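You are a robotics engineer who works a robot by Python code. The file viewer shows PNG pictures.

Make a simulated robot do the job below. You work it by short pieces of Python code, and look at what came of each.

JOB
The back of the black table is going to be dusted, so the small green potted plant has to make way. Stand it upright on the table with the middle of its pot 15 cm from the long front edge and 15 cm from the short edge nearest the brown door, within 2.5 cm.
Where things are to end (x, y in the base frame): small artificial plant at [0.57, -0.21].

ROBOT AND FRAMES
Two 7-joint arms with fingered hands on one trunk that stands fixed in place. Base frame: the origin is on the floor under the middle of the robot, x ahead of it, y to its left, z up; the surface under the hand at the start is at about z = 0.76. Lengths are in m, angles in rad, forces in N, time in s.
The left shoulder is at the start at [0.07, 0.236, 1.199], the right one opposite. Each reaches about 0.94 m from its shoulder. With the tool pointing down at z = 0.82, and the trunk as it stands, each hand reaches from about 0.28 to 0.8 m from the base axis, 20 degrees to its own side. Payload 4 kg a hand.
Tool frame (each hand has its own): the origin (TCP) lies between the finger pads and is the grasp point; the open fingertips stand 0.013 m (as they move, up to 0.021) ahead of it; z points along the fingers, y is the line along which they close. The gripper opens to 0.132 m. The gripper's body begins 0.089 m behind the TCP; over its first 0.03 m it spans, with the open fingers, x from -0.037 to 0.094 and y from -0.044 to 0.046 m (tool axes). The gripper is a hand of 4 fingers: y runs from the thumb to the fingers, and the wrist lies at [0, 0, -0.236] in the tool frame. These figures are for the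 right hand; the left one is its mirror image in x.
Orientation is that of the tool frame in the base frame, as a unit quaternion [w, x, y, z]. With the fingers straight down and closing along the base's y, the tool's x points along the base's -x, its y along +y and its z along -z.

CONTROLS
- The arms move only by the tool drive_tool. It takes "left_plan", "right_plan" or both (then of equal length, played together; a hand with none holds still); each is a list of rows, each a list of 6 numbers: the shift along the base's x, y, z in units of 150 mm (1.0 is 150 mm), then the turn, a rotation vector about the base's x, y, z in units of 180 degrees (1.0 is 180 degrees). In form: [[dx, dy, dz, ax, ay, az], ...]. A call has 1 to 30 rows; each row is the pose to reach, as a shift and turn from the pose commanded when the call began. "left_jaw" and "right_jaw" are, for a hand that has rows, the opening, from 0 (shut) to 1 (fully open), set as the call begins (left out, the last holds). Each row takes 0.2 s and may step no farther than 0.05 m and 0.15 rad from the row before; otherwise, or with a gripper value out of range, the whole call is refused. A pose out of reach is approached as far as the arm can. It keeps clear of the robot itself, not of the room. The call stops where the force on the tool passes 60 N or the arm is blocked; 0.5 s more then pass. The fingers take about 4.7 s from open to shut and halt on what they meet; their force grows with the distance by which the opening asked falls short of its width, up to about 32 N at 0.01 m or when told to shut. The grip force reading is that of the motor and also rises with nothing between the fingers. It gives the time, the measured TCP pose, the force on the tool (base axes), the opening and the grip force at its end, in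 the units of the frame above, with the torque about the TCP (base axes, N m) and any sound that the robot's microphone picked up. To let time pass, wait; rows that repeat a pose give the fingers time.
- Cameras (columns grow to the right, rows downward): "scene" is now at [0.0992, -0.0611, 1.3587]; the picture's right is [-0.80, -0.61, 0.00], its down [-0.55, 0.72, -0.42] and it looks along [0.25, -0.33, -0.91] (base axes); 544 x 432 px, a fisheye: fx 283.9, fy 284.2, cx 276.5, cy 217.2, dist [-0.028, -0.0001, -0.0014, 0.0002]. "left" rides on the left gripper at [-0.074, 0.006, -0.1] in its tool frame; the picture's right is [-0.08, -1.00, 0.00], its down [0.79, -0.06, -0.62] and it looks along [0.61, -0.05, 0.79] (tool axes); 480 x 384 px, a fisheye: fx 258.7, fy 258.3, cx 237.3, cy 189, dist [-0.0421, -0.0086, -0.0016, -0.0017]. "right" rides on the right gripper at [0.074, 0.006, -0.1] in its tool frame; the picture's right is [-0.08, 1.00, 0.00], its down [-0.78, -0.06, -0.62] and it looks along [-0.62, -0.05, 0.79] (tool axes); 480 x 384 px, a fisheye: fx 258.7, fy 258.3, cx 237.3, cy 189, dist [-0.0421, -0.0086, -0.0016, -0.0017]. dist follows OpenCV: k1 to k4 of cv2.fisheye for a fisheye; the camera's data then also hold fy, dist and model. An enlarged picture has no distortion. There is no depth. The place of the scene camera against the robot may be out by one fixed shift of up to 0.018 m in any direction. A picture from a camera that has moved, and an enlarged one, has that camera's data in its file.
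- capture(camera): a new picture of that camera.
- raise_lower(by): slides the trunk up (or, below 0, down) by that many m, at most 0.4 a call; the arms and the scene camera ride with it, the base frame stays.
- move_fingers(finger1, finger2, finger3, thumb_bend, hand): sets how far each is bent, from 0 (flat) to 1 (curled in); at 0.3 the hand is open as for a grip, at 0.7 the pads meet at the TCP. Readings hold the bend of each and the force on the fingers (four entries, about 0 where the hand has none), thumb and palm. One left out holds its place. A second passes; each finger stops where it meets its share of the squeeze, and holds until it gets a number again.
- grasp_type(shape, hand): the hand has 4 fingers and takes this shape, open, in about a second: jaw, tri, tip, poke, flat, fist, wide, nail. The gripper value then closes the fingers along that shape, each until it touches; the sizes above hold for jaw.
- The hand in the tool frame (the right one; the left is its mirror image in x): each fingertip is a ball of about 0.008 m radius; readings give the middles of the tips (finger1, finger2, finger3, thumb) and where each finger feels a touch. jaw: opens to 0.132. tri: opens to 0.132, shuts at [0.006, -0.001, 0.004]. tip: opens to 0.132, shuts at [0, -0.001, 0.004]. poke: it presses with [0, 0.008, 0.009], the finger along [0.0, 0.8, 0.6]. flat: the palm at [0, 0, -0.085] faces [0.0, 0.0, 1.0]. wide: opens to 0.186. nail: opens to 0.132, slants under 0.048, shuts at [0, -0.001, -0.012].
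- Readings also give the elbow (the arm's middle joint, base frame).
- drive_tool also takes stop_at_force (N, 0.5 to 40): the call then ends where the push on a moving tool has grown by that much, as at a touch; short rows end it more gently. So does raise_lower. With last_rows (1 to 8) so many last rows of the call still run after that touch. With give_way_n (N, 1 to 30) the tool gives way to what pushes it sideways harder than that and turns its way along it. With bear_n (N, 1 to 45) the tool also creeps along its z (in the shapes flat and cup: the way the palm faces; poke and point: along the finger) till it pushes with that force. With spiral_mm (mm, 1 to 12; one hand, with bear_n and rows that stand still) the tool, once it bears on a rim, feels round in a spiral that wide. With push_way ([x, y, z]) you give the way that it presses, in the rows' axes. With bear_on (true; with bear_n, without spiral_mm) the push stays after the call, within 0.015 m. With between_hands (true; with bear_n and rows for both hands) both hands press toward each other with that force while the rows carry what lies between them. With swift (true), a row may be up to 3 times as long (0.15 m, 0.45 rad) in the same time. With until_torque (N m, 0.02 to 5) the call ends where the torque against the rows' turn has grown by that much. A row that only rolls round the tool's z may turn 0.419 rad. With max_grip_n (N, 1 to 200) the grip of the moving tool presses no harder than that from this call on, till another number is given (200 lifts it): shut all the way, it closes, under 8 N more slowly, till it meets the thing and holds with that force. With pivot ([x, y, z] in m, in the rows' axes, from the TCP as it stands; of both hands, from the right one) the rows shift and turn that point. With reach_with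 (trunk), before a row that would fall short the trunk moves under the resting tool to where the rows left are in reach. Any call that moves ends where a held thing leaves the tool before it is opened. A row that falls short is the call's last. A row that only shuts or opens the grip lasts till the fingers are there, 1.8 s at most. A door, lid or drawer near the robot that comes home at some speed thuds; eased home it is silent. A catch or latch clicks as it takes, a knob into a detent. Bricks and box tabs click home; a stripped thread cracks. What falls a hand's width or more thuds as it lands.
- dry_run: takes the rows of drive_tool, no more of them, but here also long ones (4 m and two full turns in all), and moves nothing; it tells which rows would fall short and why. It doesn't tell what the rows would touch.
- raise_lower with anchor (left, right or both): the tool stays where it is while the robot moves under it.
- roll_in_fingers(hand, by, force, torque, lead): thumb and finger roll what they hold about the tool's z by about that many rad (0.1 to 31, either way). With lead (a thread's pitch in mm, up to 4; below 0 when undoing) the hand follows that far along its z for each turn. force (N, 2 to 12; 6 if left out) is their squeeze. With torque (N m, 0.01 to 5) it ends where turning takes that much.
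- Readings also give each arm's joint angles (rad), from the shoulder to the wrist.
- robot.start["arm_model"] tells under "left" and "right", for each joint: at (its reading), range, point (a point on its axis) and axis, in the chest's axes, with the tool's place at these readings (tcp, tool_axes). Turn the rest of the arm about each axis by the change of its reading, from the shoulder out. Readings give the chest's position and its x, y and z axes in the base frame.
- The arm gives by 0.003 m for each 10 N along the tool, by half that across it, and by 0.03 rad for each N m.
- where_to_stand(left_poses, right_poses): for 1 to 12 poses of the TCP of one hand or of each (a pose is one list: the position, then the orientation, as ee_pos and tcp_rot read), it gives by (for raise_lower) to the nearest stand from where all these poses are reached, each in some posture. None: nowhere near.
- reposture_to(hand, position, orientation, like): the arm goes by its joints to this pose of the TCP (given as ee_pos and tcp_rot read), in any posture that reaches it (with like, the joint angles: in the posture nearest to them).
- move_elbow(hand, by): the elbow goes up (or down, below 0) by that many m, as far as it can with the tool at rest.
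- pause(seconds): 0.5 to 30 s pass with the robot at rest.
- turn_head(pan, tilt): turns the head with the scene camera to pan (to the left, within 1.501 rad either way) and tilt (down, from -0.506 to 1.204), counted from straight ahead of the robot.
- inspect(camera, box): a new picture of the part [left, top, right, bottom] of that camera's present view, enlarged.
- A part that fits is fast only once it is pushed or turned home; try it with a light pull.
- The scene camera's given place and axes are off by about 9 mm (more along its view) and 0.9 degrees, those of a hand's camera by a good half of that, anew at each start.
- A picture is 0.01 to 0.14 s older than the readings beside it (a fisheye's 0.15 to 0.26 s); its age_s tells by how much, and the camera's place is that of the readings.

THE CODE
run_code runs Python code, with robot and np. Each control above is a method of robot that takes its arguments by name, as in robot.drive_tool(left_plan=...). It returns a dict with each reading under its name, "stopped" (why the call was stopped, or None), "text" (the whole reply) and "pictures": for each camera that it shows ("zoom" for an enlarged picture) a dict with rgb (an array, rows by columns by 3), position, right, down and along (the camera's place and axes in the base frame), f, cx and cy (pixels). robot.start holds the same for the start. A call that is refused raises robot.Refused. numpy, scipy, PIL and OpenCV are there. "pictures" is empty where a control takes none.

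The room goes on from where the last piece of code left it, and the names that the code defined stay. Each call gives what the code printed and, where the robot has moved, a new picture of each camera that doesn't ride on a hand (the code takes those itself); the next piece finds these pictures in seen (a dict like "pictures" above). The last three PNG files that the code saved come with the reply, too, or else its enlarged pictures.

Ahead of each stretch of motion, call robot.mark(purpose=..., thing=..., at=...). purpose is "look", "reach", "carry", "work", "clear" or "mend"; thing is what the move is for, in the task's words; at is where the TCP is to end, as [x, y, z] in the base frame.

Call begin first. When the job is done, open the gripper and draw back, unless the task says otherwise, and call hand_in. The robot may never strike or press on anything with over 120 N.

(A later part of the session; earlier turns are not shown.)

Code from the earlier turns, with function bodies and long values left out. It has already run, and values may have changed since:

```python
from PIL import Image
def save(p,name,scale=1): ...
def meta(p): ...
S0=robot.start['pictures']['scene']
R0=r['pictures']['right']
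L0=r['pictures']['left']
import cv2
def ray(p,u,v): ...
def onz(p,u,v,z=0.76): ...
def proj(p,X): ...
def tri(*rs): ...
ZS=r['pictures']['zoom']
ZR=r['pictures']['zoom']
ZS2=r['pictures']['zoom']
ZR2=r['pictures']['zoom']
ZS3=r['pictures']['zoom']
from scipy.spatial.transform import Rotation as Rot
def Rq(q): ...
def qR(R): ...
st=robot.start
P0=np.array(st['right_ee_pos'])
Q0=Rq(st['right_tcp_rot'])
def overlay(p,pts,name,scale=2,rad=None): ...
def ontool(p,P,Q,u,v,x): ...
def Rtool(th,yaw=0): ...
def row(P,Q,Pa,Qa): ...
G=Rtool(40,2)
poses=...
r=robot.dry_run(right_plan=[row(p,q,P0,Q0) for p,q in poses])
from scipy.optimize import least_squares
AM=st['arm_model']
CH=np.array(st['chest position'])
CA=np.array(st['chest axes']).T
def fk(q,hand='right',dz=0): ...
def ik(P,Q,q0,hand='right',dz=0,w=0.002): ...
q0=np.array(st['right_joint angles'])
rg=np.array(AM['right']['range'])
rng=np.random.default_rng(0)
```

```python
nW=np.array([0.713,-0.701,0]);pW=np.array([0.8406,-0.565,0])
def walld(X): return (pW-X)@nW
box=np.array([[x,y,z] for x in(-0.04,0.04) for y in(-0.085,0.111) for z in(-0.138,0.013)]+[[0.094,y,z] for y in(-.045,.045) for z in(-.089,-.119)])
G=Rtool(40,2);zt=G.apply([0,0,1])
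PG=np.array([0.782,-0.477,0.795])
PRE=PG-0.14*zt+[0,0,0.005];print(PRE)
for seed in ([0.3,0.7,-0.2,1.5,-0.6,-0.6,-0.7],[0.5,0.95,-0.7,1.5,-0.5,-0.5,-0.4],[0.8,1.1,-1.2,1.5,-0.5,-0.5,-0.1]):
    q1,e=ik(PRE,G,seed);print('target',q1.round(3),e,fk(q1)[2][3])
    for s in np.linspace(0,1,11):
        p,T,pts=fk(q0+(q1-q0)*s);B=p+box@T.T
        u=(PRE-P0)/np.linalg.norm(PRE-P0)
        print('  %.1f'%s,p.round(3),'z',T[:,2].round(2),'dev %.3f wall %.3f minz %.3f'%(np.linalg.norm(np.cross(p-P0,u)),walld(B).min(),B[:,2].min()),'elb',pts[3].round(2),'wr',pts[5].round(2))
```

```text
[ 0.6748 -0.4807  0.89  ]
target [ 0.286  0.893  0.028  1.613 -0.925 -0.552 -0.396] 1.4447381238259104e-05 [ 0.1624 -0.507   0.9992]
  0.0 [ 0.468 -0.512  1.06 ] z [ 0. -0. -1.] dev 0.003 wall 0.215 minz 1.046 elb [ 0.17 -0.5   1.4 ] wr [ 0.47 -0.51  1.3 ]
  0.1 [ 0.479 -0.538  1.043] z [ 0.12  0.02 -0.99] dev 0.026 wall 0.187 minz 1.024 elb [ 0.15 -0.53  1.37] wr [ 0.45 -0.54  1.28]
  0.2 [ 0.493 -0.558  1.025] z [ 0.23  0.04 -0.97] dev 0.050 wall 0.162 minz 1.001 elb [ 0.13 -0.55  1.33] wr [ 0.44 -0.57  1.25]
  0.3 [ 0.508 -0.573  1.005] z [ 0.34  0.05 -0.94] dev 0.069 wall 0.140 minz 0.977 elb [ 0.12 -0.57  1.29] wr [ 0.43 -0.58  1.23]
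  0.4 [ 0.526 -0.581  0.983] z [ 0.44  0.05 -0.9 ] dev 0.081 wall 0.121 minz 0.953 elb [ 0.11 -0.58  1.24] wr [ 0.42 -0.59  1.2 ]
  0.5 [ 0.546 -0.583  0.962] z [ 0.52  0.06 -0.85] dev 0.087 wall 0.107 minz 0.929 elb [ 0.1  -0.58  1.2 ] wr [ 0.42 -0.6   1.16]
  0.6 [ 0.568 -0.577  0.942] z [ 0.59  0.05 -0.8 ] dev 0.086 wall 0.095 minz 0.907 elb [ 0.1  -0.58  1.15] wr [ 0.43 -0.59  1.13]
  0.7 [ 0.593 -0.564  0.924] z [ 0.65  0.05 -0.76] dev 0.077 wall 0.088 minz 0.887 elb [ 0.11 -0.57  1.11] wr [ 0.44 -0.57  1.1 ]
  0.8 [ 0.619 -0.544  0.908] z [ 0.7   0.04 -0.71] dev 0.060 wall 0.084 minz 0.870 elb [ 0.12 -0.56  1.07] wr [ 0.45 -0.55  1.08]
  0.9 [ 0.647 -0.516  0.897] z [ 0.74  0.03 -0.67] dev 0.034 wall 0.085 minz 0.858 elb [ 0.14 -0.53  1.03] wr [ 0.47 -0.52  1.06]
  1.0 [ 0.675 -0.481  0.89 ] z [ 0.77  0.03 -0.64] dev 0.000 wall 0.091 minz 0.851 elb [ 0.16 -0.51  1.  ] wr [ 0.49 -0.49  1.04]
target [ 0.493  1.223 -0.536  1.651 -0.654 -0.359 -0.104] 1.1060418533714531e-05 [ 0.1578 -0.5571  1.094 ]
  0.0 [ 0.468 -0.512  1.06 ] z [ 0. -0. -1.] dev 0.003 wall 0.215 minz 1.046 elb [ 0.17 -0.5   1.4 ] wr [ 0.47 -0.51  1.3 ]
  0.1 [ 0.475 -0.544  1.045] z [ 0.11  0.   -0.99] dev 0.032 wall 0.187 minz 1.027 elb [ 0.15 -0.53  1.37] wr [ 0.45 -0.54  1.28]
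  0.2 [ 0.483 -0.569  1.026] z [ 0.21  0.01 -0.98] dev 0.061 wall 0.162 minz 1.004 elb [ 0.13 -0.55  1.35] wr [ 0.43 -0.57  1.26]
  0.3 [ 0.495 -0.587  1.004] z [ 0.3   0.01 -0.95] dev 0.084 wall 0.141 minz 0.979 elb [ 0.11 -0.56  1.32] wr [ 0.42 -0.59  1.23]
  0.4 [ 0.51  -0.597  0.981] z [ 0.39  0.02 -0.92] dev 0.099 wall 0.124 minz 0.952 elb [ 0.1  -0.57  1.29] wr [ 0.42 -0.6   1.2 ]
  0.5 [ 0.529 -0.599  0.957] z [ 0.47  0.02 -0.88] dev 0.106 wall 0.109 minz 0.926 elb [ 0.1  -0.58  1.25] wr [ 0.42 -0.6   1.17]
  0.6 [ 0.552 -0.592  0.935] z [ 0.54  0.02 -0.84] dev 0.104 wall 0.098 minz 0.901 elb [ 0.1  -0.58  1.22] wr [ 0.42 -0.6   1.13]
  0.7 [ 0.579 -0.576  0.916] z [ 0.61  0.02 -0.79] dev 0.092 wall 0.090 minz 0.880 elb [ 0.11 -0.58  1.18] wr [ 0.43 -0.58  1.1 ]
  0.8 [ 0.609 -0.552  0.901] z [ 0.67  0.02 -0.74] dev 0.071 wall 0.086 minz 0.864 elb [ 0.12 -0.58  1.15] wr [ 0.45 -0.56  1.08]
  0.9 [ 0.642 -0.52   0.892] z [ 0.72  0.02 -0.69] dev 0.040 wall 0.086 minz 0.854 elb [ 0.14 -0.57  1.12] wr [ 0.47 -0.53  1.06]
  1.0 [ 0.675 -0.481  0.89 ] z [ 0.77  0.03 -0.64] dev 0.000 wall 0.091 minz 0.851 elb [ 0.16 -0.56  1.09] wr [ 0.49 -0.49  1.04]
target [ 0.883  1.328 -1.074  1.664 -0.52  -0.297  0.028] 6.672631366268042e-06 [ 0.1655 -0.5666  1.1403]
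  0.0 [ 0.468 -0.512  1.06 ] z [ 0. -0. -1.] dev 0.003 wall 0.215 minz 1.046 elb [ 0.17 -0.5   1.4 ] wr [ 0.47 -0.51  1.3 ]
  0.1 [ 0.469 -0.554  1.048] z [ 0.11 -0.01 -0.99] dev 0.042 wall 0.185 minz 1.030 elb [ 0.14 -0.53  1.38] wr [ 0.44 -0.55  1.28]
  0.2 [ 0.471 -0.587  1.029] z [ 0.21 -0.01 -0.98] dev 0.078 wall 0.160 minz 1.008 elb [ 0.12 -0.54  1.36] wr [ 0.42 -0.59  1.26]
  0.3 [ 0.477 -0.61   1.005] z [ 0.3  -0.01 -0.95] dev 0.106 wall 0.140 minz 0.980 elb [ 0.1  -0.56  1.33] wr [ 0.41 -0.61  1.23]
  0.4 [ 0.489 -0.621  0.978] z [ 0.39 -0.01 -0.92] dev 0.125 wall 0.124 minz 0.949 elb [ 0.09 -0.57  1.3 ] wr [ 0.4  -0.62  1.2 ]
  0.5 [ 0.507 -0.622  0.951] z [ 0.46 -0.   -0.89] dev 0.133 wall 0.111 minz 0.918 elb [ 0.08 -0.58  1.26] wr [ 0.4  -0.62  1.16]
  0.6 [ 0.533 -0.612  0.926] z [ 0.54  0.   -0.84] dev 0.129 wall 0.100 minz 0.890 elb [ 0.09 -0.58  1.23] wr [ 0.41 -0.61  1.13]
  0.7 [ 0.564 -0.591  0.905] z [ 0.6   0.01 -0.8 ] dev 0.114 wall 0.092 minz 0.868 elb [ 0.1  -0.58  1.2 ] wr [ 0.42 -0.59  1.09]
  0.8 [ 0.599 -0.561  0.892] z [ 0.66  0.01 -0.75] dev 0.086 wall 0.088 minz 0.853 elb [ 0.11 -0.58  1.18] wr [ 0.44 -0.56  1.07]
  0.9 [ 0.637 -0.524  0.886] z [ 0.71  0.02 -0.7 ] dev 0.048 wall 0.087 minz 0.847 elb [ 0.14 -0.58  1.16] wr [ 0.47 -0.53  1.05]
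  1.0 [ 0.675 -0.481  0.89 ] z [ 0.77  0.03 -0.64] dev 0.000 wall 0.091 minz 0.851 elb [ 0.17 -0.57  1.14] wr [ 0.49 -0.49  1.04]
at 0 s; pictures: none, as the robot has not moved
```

```python
q1,e=ik(PRE,G,[0.3,0.8,-0.25,1.5,-0.6,-0.6,-0.6]);print(q1)
robot.mark(purpose='reach',thing='small green potted plant',at=[float(a) for a in PG])
r=robot.grasp_type(shape='tri',hand='right');print(r['right_fingertips'],r['right_grip_width'])
r=robot.reposture_to(hand='right',position=[float(a) for a in PRE],orientation=[float(a) for a in qR(G)],like=[float(a) for a in q1]);print(r['text'])
last=r
r=robot.capture(camera='right');R1=r['pictures']['right'];print(meta(R1))
save(R1,'r1.png',2)
```

```text
[ 0.2946  0.961  -0.0546  1.6212 -0.8757 -0.5081 -0.3383]
[[0.0228, 0.074, 0.0043], [0.0007, 0.0738, 0.0049], [-0.0236, 0.0998, -0.0099], [0.0004, -0.0766, 0.004]] 0.1321
time_s: 4.9
left_ee_pos: [0.5583, -0.0408, 1.0736]
left_tcp_rot: [-0.001, 0.0, 1.0, 0.0]
left_ft_force: [-0.1, 0.3, 0.1]
left_ft_torque: [-0.01, 0.0, 0.03]
left_grip_width: 0.1316
left_finger_force: 0.0
left_shape: jaw
left_bend: [0.3, 0.3, 0.3, 0.3]
left_finger forces: [0.0, 0.0, 0.0, 0.1, 0.0, 0.0]
left_fingertips: [[-0.0237, 0.0741, 0.0045], [0.0006, 0.0735, 0.0051], [0.0229, 0.0735, 0.0047], [-0.0003, -0.0763, 0.0034]]
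left_joint angles: [2.155, -0.059, -1.915, 1.194, -1.457, 0.677, -1.955]
left_elbow: [0.3622, 0.1836, 1.3789]
right_ee_pos: [0.6752, -0.4803, 0.8892]
right_tcp_rot: [0.422, -0.016, 0.906, 0.01]
right_ft_force: [0.0, -0.9, 0.1]
right_ft_torque: [-0.02, 0.0, -0.03]
right_grip_width: 0.1321
right_finger_force: 0.2
right_shape: tri
right_bend: [0.3, 0.3, 0.01, 0.3]
right_finger forces: [0.1, 0.0, 0.0, 0.1, 0.1, 0.1]
right_fingertips: [[0.0228, 0.074, 0.0043], [0.0007, 0.0738, 0.0049], [-0.0228, 0.1038, -0.0123], [0.0004, -0.0766, 0.004]]
right_joint angles: [0.293, 0.986, -0.068, 1.637, -0.873, -0.496, -0.309]
right_elbow: [0.1549, -0.5242, 1.0184]
trunk travel left (down, up): [-0.678, 0.262]
chest position: [0.0047, -0.0016, 1.1986]
chest axes: [[1.0, 0.0, -0.0034], [0.0, 1.0, 0.0021], [0.0034, -0.0021, 1.0]]
head pan, tilt: [-0.92, 1.136]
{'position': array([ 0.55  , -0.4799,  0.8973]), 'right': array([0.0129, 0.9979, 0.0638]), 'down': array([ 0.0368, -0.0642,  0.9972]), 'along': array([ 0.9992, -0.0105, -0.0376]), 'f': 258.7, 'cx': 237.3, 'cy': 189.0, 'fy': 258.3, 'dist': array([-0.0421, -0.0086, -0.0016, -0.0017]), 'model': 'fisheye', 'age_s': 0.185}
at 5 s; pictures: scene, r1.png
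```

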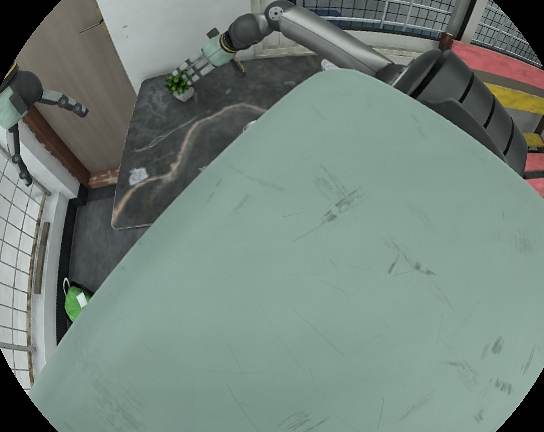

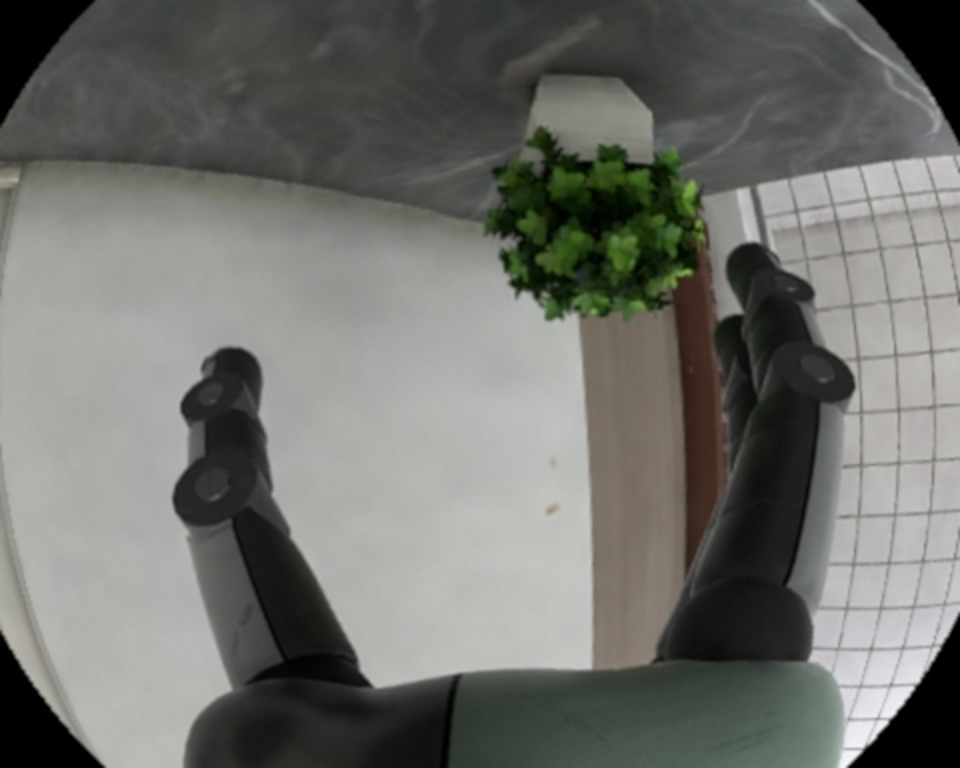

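```python
r=robot.capture(camera='right');R1=r['pictures']['right'];print(meta(R1));print(r['text'][:600])
overlay(R1,[[0.7693,-0.4952,0.76],[0.768,-0.4598,0.76]],'r1.png',2)
r=robot.inspect(camera='right',box=[170,20,330,180]);Z1=r['pictures']['zoom'];print(meta(Z1))
save(Z1,'z1.png',2)
r=robot.inspect(camera='scene',box=[150,15,270,125]);Z1s=r['pictures']['zoom']
save(Z1s,'z1s.png',1.5)
```

```text
{'position': array([ 0.55  , -0.4799,  0.8973]), 'right': array([0.0129, 0.9979, 0.0638]), 'down': array([ 0.0368, -0.0642,  0.9972]), 'along': array([ 0.9992, -0.0105, -0.0376]), 'f': 258.7, 'cx': 237.3, 'cy': 189.0, 'fy': 258.3, 'dist': array([-0.0421, -0.0086, -0.0016, -0.0017]), 'model': 'fisheye', 'age_s': 0.185}
taken
{'position': array([ 0.55  , -0.4799,  0.8973]), 'right': array([0.0129, 0.9979, 0.0638]), 'down': array([ 0.0368, -0.0642,  0.9972]), 'along': array([ 0.9992, -0.0105, -0.0376]), 'f': 591.4, 'cx': 198.8, 'cy': 500.5, 'age_s': 0.185}
at 5 s; pictures: r1.png, z1.png, z1s.png
```

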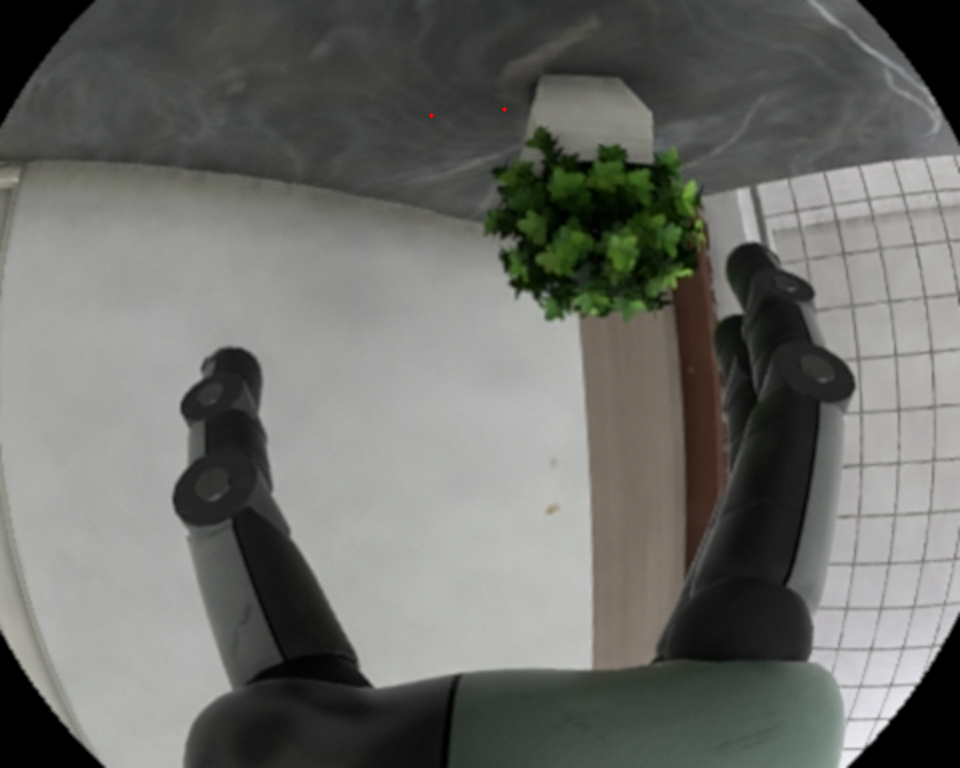

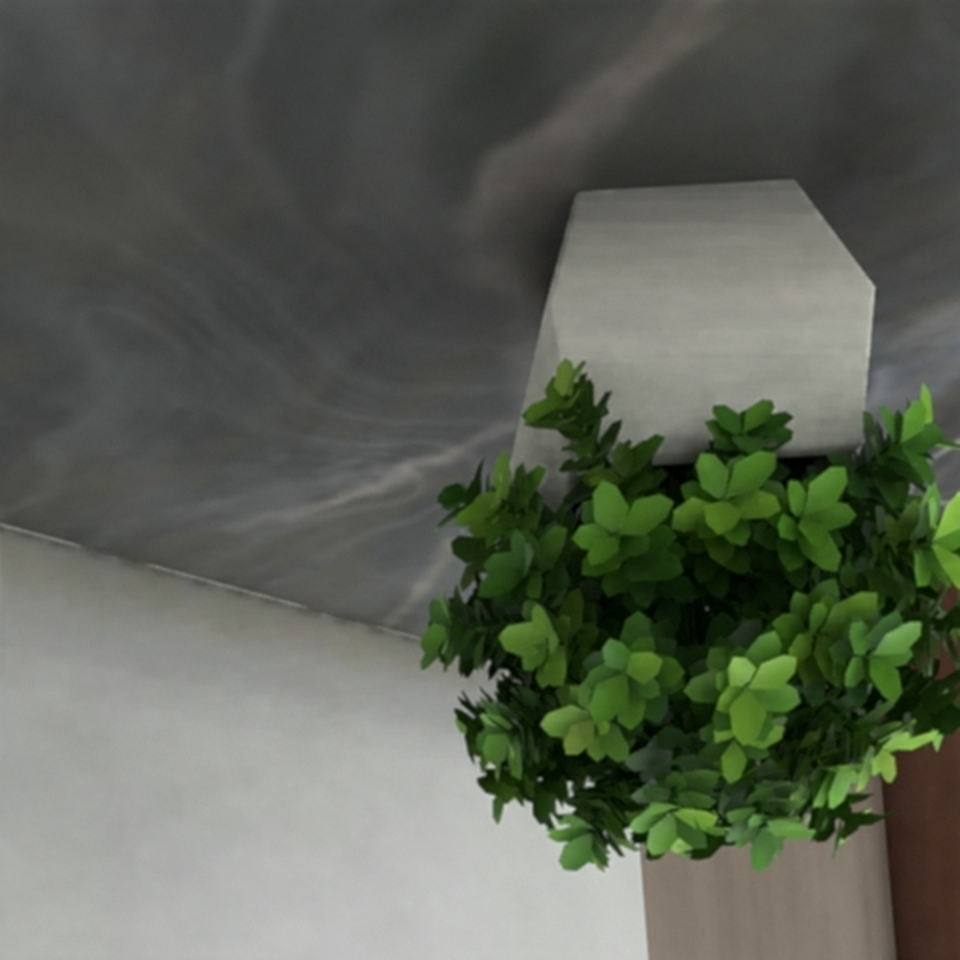

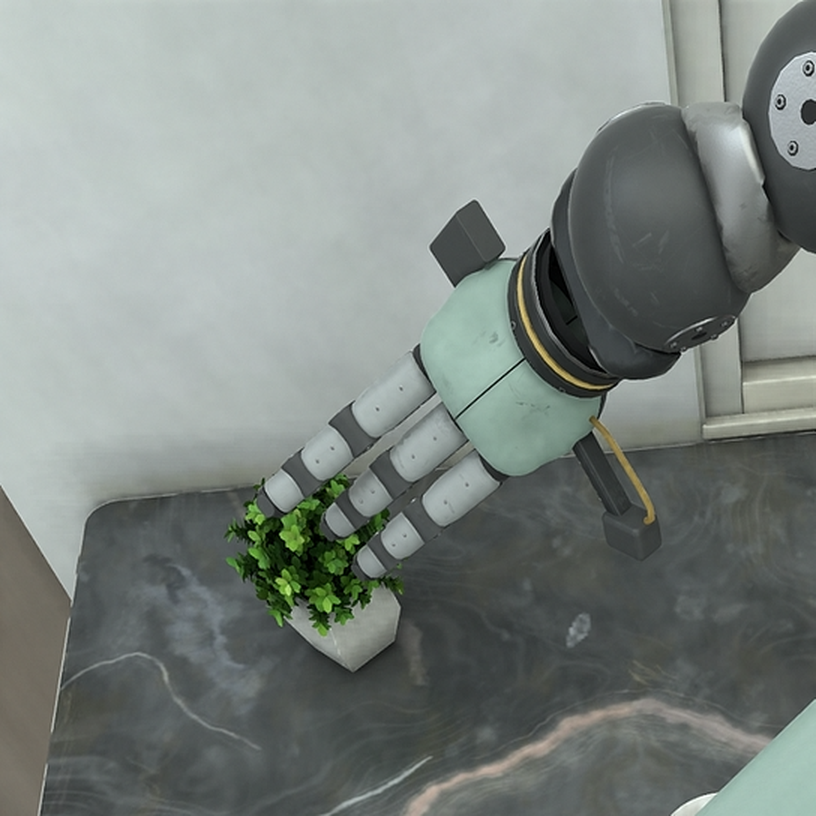

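```python
# table height from a vein seen from both right-camera poses
print('vein tip',tri(ray(R0,578/2,358/2),ray(R1,598/2,20/2)))
print('back corner',tri(ray(R0,288,266),ray(S0,143,80)))
for z in (0.755,0.76,0.765):
    a=onz(Z1,578/2,192/2,z);b=onz(Z1,796/2,180/2,z);print(z,a,b,np.linalg.norm(a-b),np.degrees(np.arctan2(-(b-a)[0],(b-a)[1])))
for z in (0.78,0.785,0.79):
    a=onz(Z1,549/2,305/2,z);b=onz(Z1,875/2,287/2,z);print('ridge',z,a,b,np.linalg.norm(a-b),np.degrees(np.arctan2(-(b-a)[0],(b-a)[1])))
for z in (0.805,0.81,0.815): print('rim',onz(Z1,863/2,452/2,z))
print('scene corner now',onz(Z1s,354/1.5,671/1.5),'was',onz(ZS,518/1.5,675/1.5))
print('back edge',[ (onz(Z1,u/2,v/2),walld(onz(Z1,u/2,v/2))) for u,v in [(0,523),(420,638)]])
def ortho(p,z,x0,x1,y0,y1,res=0.001):
    xs=np.arange(x1,x0,-res);ys=np.arange(y1,y0,-res);X,Y=np.meshgrid(xs,ys,indexing='ij')
    d=np.stack([X,Y,np.full_like(X,z)],-1)-p['position'];x,y,zz=d@p['right'],d@p['down'],d@p['along']
    fx=p['f'];fy=p.get('fy',fx)
    if p.get('model')=='fisheye':
        r=np.hypot(x,y);t=np.arctan2(r,zz);k=p['dist'];td=t*(1+k[0]*t**2+k[1]*t**4+k[2]*t**6+k[3]*t**8)
        u=p['cx']+fx*td*x/r;v=p['cy']+fy*td*y/r
    else: u=p['cx']+fx*x/zz;v=p['cy']+fy*y/zz
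    return cv2.remap(p['rgb'].astype(np.uint8),u.astype(np.float32),v.astype(np.float32),cv2.INTER_CUBIC)
o=[ortho(p,0.76,0.68,1.0,-0.6,-0.3,0.0006) for p in (R0,R1)]
o2=[ortho(p,0.76,0.68,1.0,-0.6,-0.3,0.0006) for p in (ZR,Z1)]
Image.fromarray(np.clip(np.vstack([np.hstack(o),np.hstack(o2)])*1.6,0,255).astype(np.uint8)).save('or.png')
```

```text
vein tip (array([ 0.6735, -0.435 ,  0.7823]), [np.float64(0.0002381518147908089), np.float64(0.00023815181479086014)])
back corner (array([ 0.9795, -0.4155,  0.7738]), [np.float64(0.01031527169310877), np.float64(0.010315271693108556)])
0.755 [ 0.7456 -0.4427  0.755 ] [ 0.7465 -0.4055  0.755 ] 0.037178334568745655 -1.3195531897783244
0.76 [ 0.7388 -0.444   0.76  ] [ 0.7396 -0.4081  0.76  ] 0.03587199814679394 -1.3195531897783521
0.765 [ 0.7319 -0.4453  0.765 ] [ 0.7327 -0.4108  0.765 ] 0.03456566172484228 -1.3195531897781958
ridge 0.78 [ 0.7364 -0.4504  0.78  ] [ 0.7377 -0.3975  0.78  ] 0.052878717191346944 -1.4129840074208622
ridge 0.785 [ 0.7284 -0.4517  0.785 ] [ 0.7297 -0.401   0.785 ] 0.05062472242615739 -1.412984007420906
ridge 0.79 [ 0.7205 -0.4529  0.79  ] [ 0.7217 -0.4046  0.79  ] 0.048370727660967776 -1.412984007420824
rim [ 0.7417 -0.3999  0.805 ]
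rim [ 0.7313 -0.4042  0.81  ]
rim [ 0.7209 -0.4086  0.815 ]
scene corner now [ 0.752  -0.4257  0.76  ] was [ 0.7911 -0.4757  0.76  ]
back edge [(array([ 0.8412, -0.575 ,  0.76  ]), np.float64(-0.007441984707233112)), (array([ 0.9462, -0.4686,  0.76  ]), np.float64(-0.0077429473833990434))]
at 5 s; pictures: or.png
```

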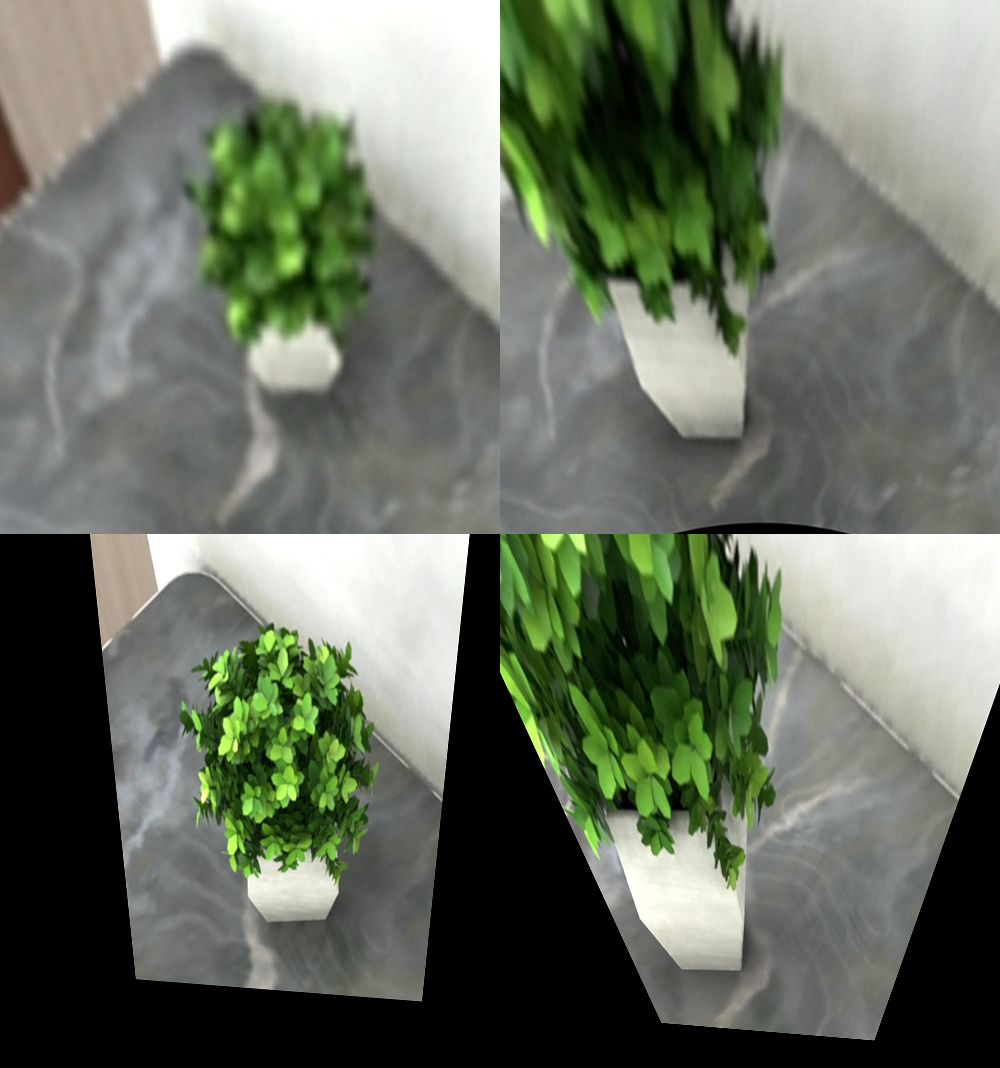

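```python
r=robot.inspect(camera='right',box=[60,0,250,120]);Z1a=r['pictures']['zoom']
r=robot.inspect(camera='right',box=[290,0,440,110]);Z1b=r['pictures']['zoom']
r=robot.inspect(camera='left',box=[200,0,400,160]);ZL=r['pictures']['zoom']
r=robot.inspect(camera='scene',box=[105,110,235,235]);ZS4=r['pictures']['zoom']
ims=[ortho(p,0.76,0.45,1.05,-0.65,0.05,0.0014) for p in (R0,R1,L0,ZS3,Z1b,ZS4)]
Image.fromarray(np.clip(np.vstack([np.hstack(ims[:3]),np.hstack(ims[3:])])*1.5,0,255).astype(np.uint8)).save('or.png')
P1=np.array(last['right_ee_pos']);Q1=Rq(last['right_tcp_rot'])
overlay(Z1s,[P1+Q1.apply(t) for t in last['right_fingertips'][:3]]+[R1['position']],'o.png',2,0.008)
PL=np.array(st['left_ee_pos']);QL=Rq(st['left_tcp_rot'])
overlay(ZS3,[P0+Q0.apply(t) for t in st['right_fingertips']]+[PL+QL.apply(t) for t in st['left_fingertips']],'o2.png',2,0.008)
```

```text
at 5 s; pictures: or.png, o.png, o2.png
```

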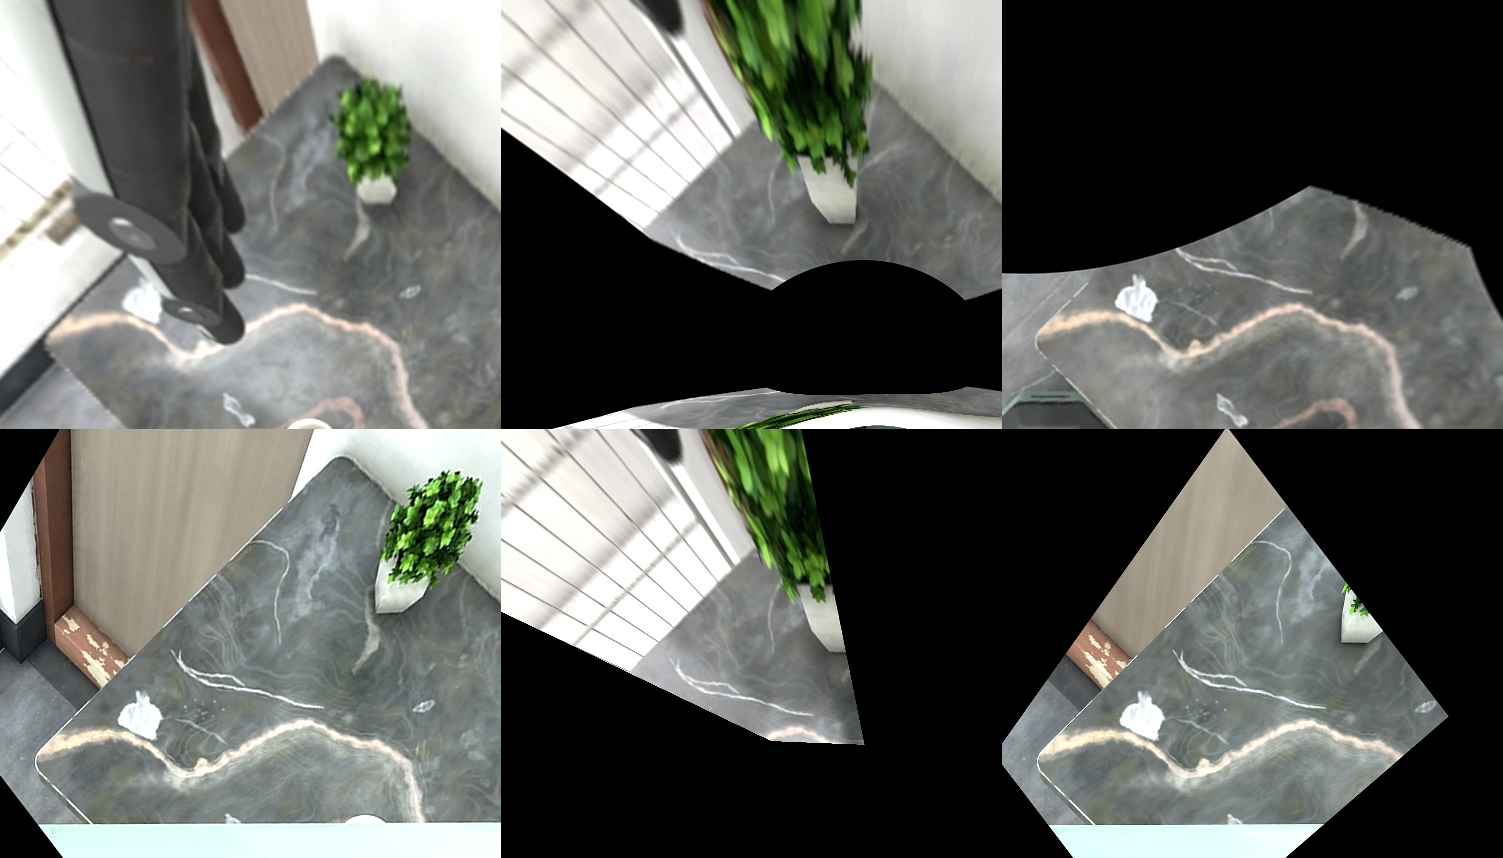

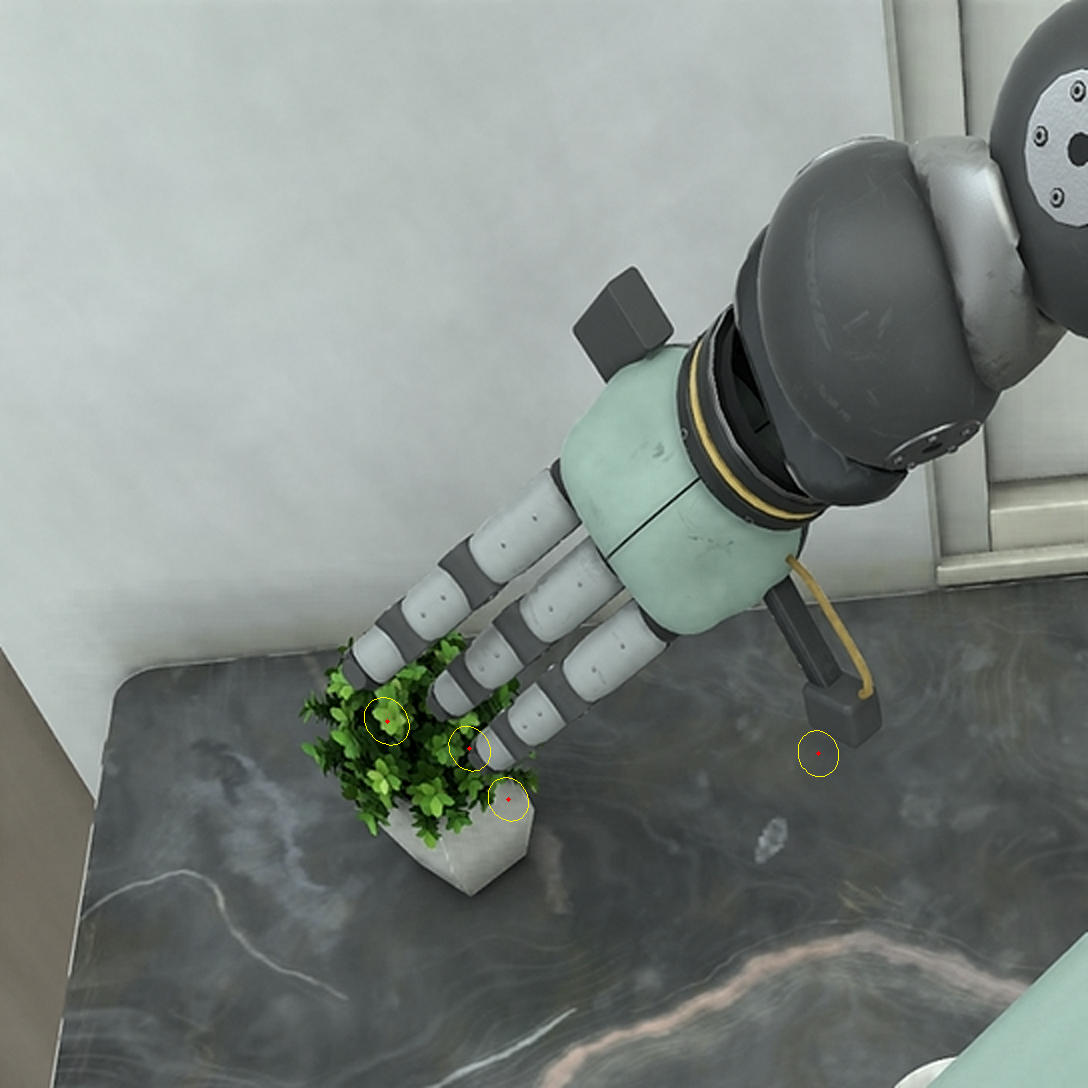

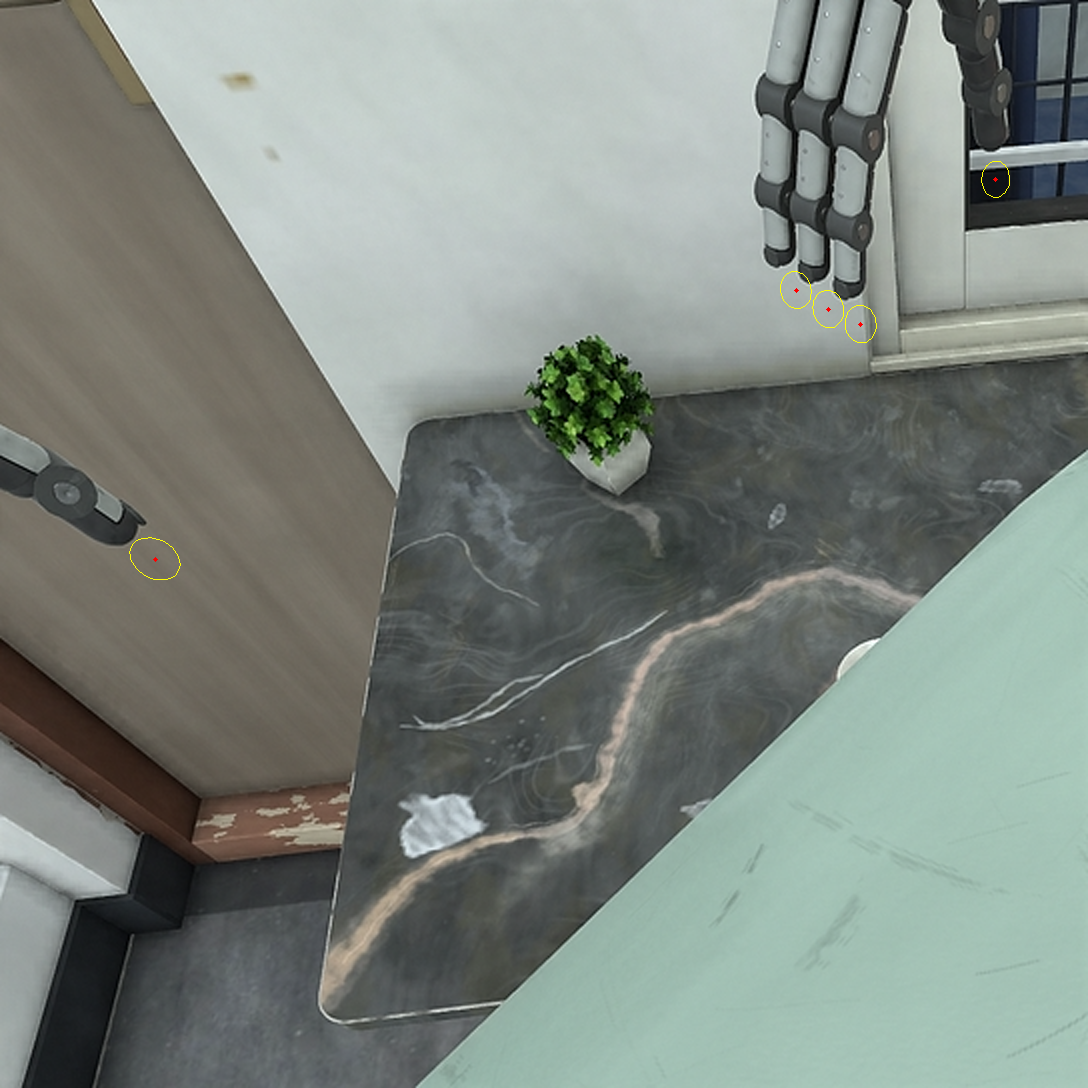

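```python
def cor(p,c):
    M=np.stack([p['right'],p['down'],p['along']],1);M2=M@cv2.Rodrigues(np.array(c[3:6],float))[0]
    q=dict(p);q['position']=p['position']+M@c[:3];q['right'],q['down'],q['along']=M2.T;return q
CI={'s':0,'r':6,'l':12}
def C(p,k,x=None):
    x=cal if x is None else x
    return cor(p,x[CI[k]:CI[k]+6])
tipsJ=[[0.023,0.074,0.005],[0,0.074,0.005],[-0.023,0.074,0.005],[0,-0.076,0.004]]
known=[(Z1s,'s',P1+Q1.apply(tipsJ[0]),(490,752),2,2),(Z1s,'s',P1+Q1.apply(tipsJ[1]),(447,699),2,2),(Z1s,'s',P1+Q1.apply([-0.023,0.1038,-0.012]),(362,669),2,2),
 (ZS3,'s',P0+Q0.apply(tipsJ[0]),(848,281),2,1.5),(ZS3,'s',P0+Q0.apply(tipsJ[1]),(813,265),2,1.5),(ZS3,'s',P0+Q0.apply(tipsJ[2]),(778,249),2,1.5),(ZS3,'s',P0+Q0.apply(tipsJ[3]),(992,131),2,1.5),
 (ZS3,'s',PL+QL.apply(tipsJ[3]),(118,521),2,2.5),
 (R0,'r',P0+Q0.apply(tipsJ[0]),(762,272),2,6),(R0,'r',P0+Q0.apply(tipsJ[1]),(746,343),2,6),(R0,'r',P0+Q0.apply(tipsJ[3]),(228,376),2,6),
 (L0,'l',PL+QL.apply([-0.023,0.074,0.005]),(180,268),2,6),(L0,'l',PL+QL.apply(tipsJ[3]),(738,377),2,6)]
def hp(im):
    g=cv2.cvtColor(im,cv2.COLOR_RGB2GRAY).astype(np.float32);return cv2.GaussianBlur(g,(0,0),1.5)-cv2.GaussianBlur(g,(0,0),8)
def match(pa,ka,pb,kb,x,h=22,s=25,thr=0.7):
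    z=x[18];ca,cb=C(pa,ka,x),C(pb,kb,x);B=(0.35,1.05,-0.85,0.05)
    A_,B_=ortho(ca,z,*B),ortho(cb,z,*B);a,b=hp(A_),hp(B_);out=[]
    for i in range(h+s,a.shape[0]-h-s,20):
        for j in range(h+s,a.shape[1]-h-s,20):
            X=np.array([B[1]-i*.001,B[3]-j*.001,z])
            if walld(X)<0.03 or walld(X)>0.57 or (X[0]+X[1]-0.58)*.707>-0.03: continue
            if A_[i-h:i+h,j-h:j+h].min()<8: continue
            t=a[i-h:i+h,j-h:j+h]
            if t.std()<1.5: continue
            gy,gx=np.gradient(t);ev=np.linalg.eigvalsh([[np.sum(gx*gx),np.sum(gx*gy)],[np.sum(gx*gy),np.sum(gy*gy)]])
            if ev[0]/ev[1]<0.15: continue
            m=cv2.matchTemplate(b[i-h-s:i+h+s,j-h-s:j+h+s],t,cv2.TM_CCOEFF_NORMED);_,v,_,(dj,di)=cv2.minMaxLoc(m)
            if v<thr or di in(0,2*s) or dj in (0,2*s): continue
            fi=di+0.5*(m[di-1,dj]-m[di+1,dj])/(m[di-1,dj]-2*v+m[di+1,dj]);fj=dj+0.5*(m[di,dj-1]-m[di,dj+1])/(m[di,dj-1]-2*v+m[di,dj+1])
            Y=X-[(fi-s)*.001,(fj-s)*.001,0]
            out.append((proj(ca,X),proj(cb,Y)))
    return out
def camdirs(p,uv):
    M=np.stack([p['right'],p['down'],p['along']],1);return np.array([np.linalg.solve(M,ray(p,*u)[1]) for u in uv])
def hit(p,D,z):
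    W=D@np.stack([p['right'],p['down'],p['along']]);return p['position']+W*((z-p['position'][2])/W[:,2])[:,None]
def solve(MM,x0):
    def f(x):
        res=[]
        for p,k,X,uv,sc,sg in known: res+=list((proj(C(p,k,x),X)-(np.array(uv)+0.5)/sc+0.5)/sg)
        for pa,ka,pb,kb,Da,Db in MM:
            e=(hit(C(pa,ka,x),Da,x[18])-hit(C(pb,kb,x),Db,x[18]))[:,:2].ravel()/0.001
            res+=list(np.sign(e)*np.sqrt(np.log1p(e*e))*min(1,np.sqrt(8/len(Da))))
        sg=np.r_[[.012]*3,[.01]*3,[.0035]*3,[.006]*3,[.0035]*3,[.006]*3]
        return np.r_[res,x[:18]/sg,(x[18]-0.76)/0.006]
    s=least_squares(f,x0,x_scale=0.01);return s.x,np.sqrt(np.diag(np.linalg.inv(s.jac.T@s.jac))),s
cal,sd,s_=solve([],np.r_[np.zeros(18),0.76]);print(cal)
pairs=[(ZS3,'s',R0,'r'),(ZS3,'s',L0,'l'),(Z1s,'s',R1,'r'),(Z1s,'s',Z1,'r'),(Z1s,'s',Z1a,'r'),(ZS4,'s',Z1b,'r'),(ZS4,'s',ZL,'l'),(R0,'r',L0,'l'),(R0,'r',R1,'r'),(ZS3,'s',ZR,'r')]
for s__ in (18,6):
    MM=[]
    for pa,ka,pb,kb in pairs:
        m=match(pa,ka,pb,kb,cal,s=s__);print(len(m),end=' ')
        if len(m)>=2: MM.append((pa,ka,pb,kb,camdirs(pa,[a for a,b in m]),camdirs(pb,[b for a,b in m])))
    cal,sd,s_=solve(MM,cal);print();print(cal,sd)
print([round(float(np.median(np.linalg.norm(hit(C(pa,ka),Da,cal[18])-hit(C(pb,kb),Db,cal[18]),axis=1))),4) for pa,ka,pb,kb,Da,Db in MM]);print(s_.fun[:26].round(1))
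zT=cal[18];c=C(Z1,'r')
a=onz(c,578/2,192/2,zT);b=onz(c,796/2,180/2,zT);print('base',a,b,np.linalg.norm(a-b))
print('scene',[onz(C(Z1s,'s'),u/2,v/2,zT) for u,v in [(472,895),(527,856)]])
for h in (0.022,0.025,0.028): print(h,onz(c,549/2,305/2,zT+h),onz(c,875/2,287/2,zT+h))
for h in (0.046,0.049,0.052): print(h,onz(c,863/2,452/2,zT+h))
```

```text
[ 0.0075  0.0087  0.0143 -0.0057 -0.0081  0.0022 -0.0018 -0.0019 -0.0024
  0.0007 -0.0009 -0.0004  0.0022 -0.0007  0.0001  0.0002  0.001   0.0003
  0.76  ]
301 216 37 1 22 45 98 253 53 8 
[ 0.0101  0.0078  0.0171 -0.0047 -0.0127  0.0012 -0.0045 -0.0007 -0.0098
 -0.0022  0.0064  0.006  -0.0001 -0.0005 -0.0026 -0.0103  0.0081 -0.002
  0.7589] [0.0019 0.0015 0.0018 0.0018 0.0026 0.0015 0.0011 0.001  0.0007 0.0025
 0.0012 0.0015 0.0012 0.0013 0.0016 0.0027 0.0023 0.0019 0.0009]
295 219 39 1 25 39 102 274 56 7 
[ 0.0101  0.0079  0.0168 -0.0048 -0.0126  0.0011 -0.0042 -0.0005 -0.0099
 -0.0013  0.0061  0.0057 -0.0002 -0.0003 -0.0027 -0.0107  0.0081 -0.0022
  0.7591] [0.0019 0.0015 0.0017 0.0017 0.0026 0.0015 0.001  0.001  0.0007 0.0024
 0.0011 0.0015 0.0012 0.0012 0.0016 0.0026 0.0023 0.0019 0.0009]
[0.0007, 0.0006, 0.0006, 0.0003, 0.0004, 0.0006, 0.0006, 0.0006, 0.0019]
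[-0.   0.4  0.4  0.   0.2  0.3  0.  -0.1  0.1 -0.2  0.4 -0.2 -0.4  0.1
 -0.8  0.4 -0.7 -0.5 -0.6 -0.6  0.3 -0.3  1.2 -0.7  0.2 -0.4]
base [ 0.7304 -0.4459  0.7591] [ 0.7313 -0.4096  0.7591] 0.03628004649665867
scene [array([ 0.7301, -0.4119,  0.7591]), array([ 0.7277, -0.4461,  0.7591])]
0.022 [ 0.725  -0.4529  0.7811] [ 0.7265 -0.4003  0.7811]
0.025 [ 0.7202 -0.4538  0.7841] [ 0.7216 -0.4025  0.7841]
0.028 [ 0.7154 -0.4546  0.7871] [ 0.7168 -0.4046  0.7871]
0.046 [ 0.7322 -0.402   0.8051]
0.049 [ 0.7259 -0.4047  0.8081]
0.052 [ 0.7197 -0.4074  0.8111]
at 5 s; pictures: none, as the robot has not moved
```

```python
from scipy.spatial.transform import Slerp
from math import comb
def bez(cp,t):
    n=len(cp)-1;return sum(comb(n,i)*(1-t)**(n-i)*t**i*np.array(c,float) for i,c in enumerate(cp))
def path(cp,Qa,Qb,n):
    ts=np.linspace(0,1,400);pts=np.array([bez(cp,t) for t in ts]);L=np.r_[0,np.cumsum(np.linalg.norm(np.diff(pts,axis=0),axis=1))]
    sl=Slerp([0,1],Rot.concatenate([Qa,Qb]));out=[]
    for k in range(1,n+1):
        u=k/n;s=u*u*(3-2*u);out.append((bez(cp,np.interp(s*L[-1],L,ts)),sl(s)))
    return out
def brief(r): print({k:r[k] for k in r if k in('stopped','time_s') or (k.startswith('right_'))}); print([l for l in r['text'].split('\n') if not l.startswith(('left_','right_','chest','trunk','head','time'))])
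G2=Rtool(37,0);PG=np.array([0.741,-0.4275,0.794])
pp=path([PRE,[0.668,-0.425,0.865],[0.675,-0.4275,0.832],PG],G,G2,14)
fpts=np.array([[0.023,0.074,0.005],[0,0.074,0.005],[0,-0.076,0.004],[0,0.055,-0.05],[0,-0.055,-0.05],[-0.023,0.064,-0.06],[-0.035,0,-0.085]])
print([round(float(np.linalg.norm(p+q.apply(fpts)-[0.748,-0.4285,0.835],axis=1).min()),3) for p,q in pp])
rows=[row(p,q,PRE,G) for p,q in pp]
d=robot.dry_run(right_plan=rows+[row(p,G2,PRE,G) for p in ([0.73,-0.41,0.84],[0.563,-0.21,0.84],[0.563,-0.21,0.794],[0.47,-0.21,0.87])]);print(d['text'])
if 'fall short' not in d['text'].split('\n')[0] or 'no row' in d['text'].lower():
    robot.mark(purpose='reach',thing='small green potted plant',at=[float(a) for a in PG])
    last=robot.drive_tool(right_plan=rows);brief(last)
    R2=robot.capture(camera='right')['pictures']['right']
    overlay(C(R2,'r'),[[0.7304,-0.4459,zT],[0.7313,-0.4096,zT]],'r2.png',2)
    Z2s=robot.inspect(camera='scene',box=[150,50,240,130])['pictures']['zoom'];save(Z2s,'z2s.png',1.5)
```

```text
[0.091, 0.092, 0.093, 0.095, 0.097, 0.096, 0.094, 0.09, 0.087, 0.085, 0.082, 0.074, 0.068, 0.066]
every row is in reach
right fingertips at the last pose, as now bent (base frame): [[0.46, -0.136, 0.849], [0.474, -0.136, 0.867], [0.474, -0.107, 0.896], [0.473, -0.286, 0.868]]
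{'stopped': None, 'time_s': 8.2, 'right_ee_pos': [0.7401, -0.4277, 0.7931], 'right_tcp_rot': [0.444, 0.001, 0.896, -0.001], 'right_ft_force': [0.3, 0.2, 0.7], 'right_ft_torque': [-0.03, -0.01, 0.0], 'right_grip_width': 0.1321, 'right_finger_force': 0.1, 'right_shape': 'tri', 'right_bend': [0.3, 0.3, 0.01, 0.3], 'right_finger forces': [0.1, 0.0, 0.0, 0.0, 0.0, 0.1], 'right_fingertips': [[0.0228, 0.074, 0.0043], [0.0007, 0.0738, 0.0049], [-0.0228, 0.1038, -0.0123], [0.0004, -0.0766, 0.004]], 'right_joint angles': [0.4, 0.745, -0.311, 1.391, -0.49, -0.536, -0.609], 'right_elbow': [0.1993, -0.4643, 0.969]}
["right joints allow a turn about the tool's z of: [4.189, -2.967]"]
at 8 s; pictures: scene, r2.png, z2s.png
```

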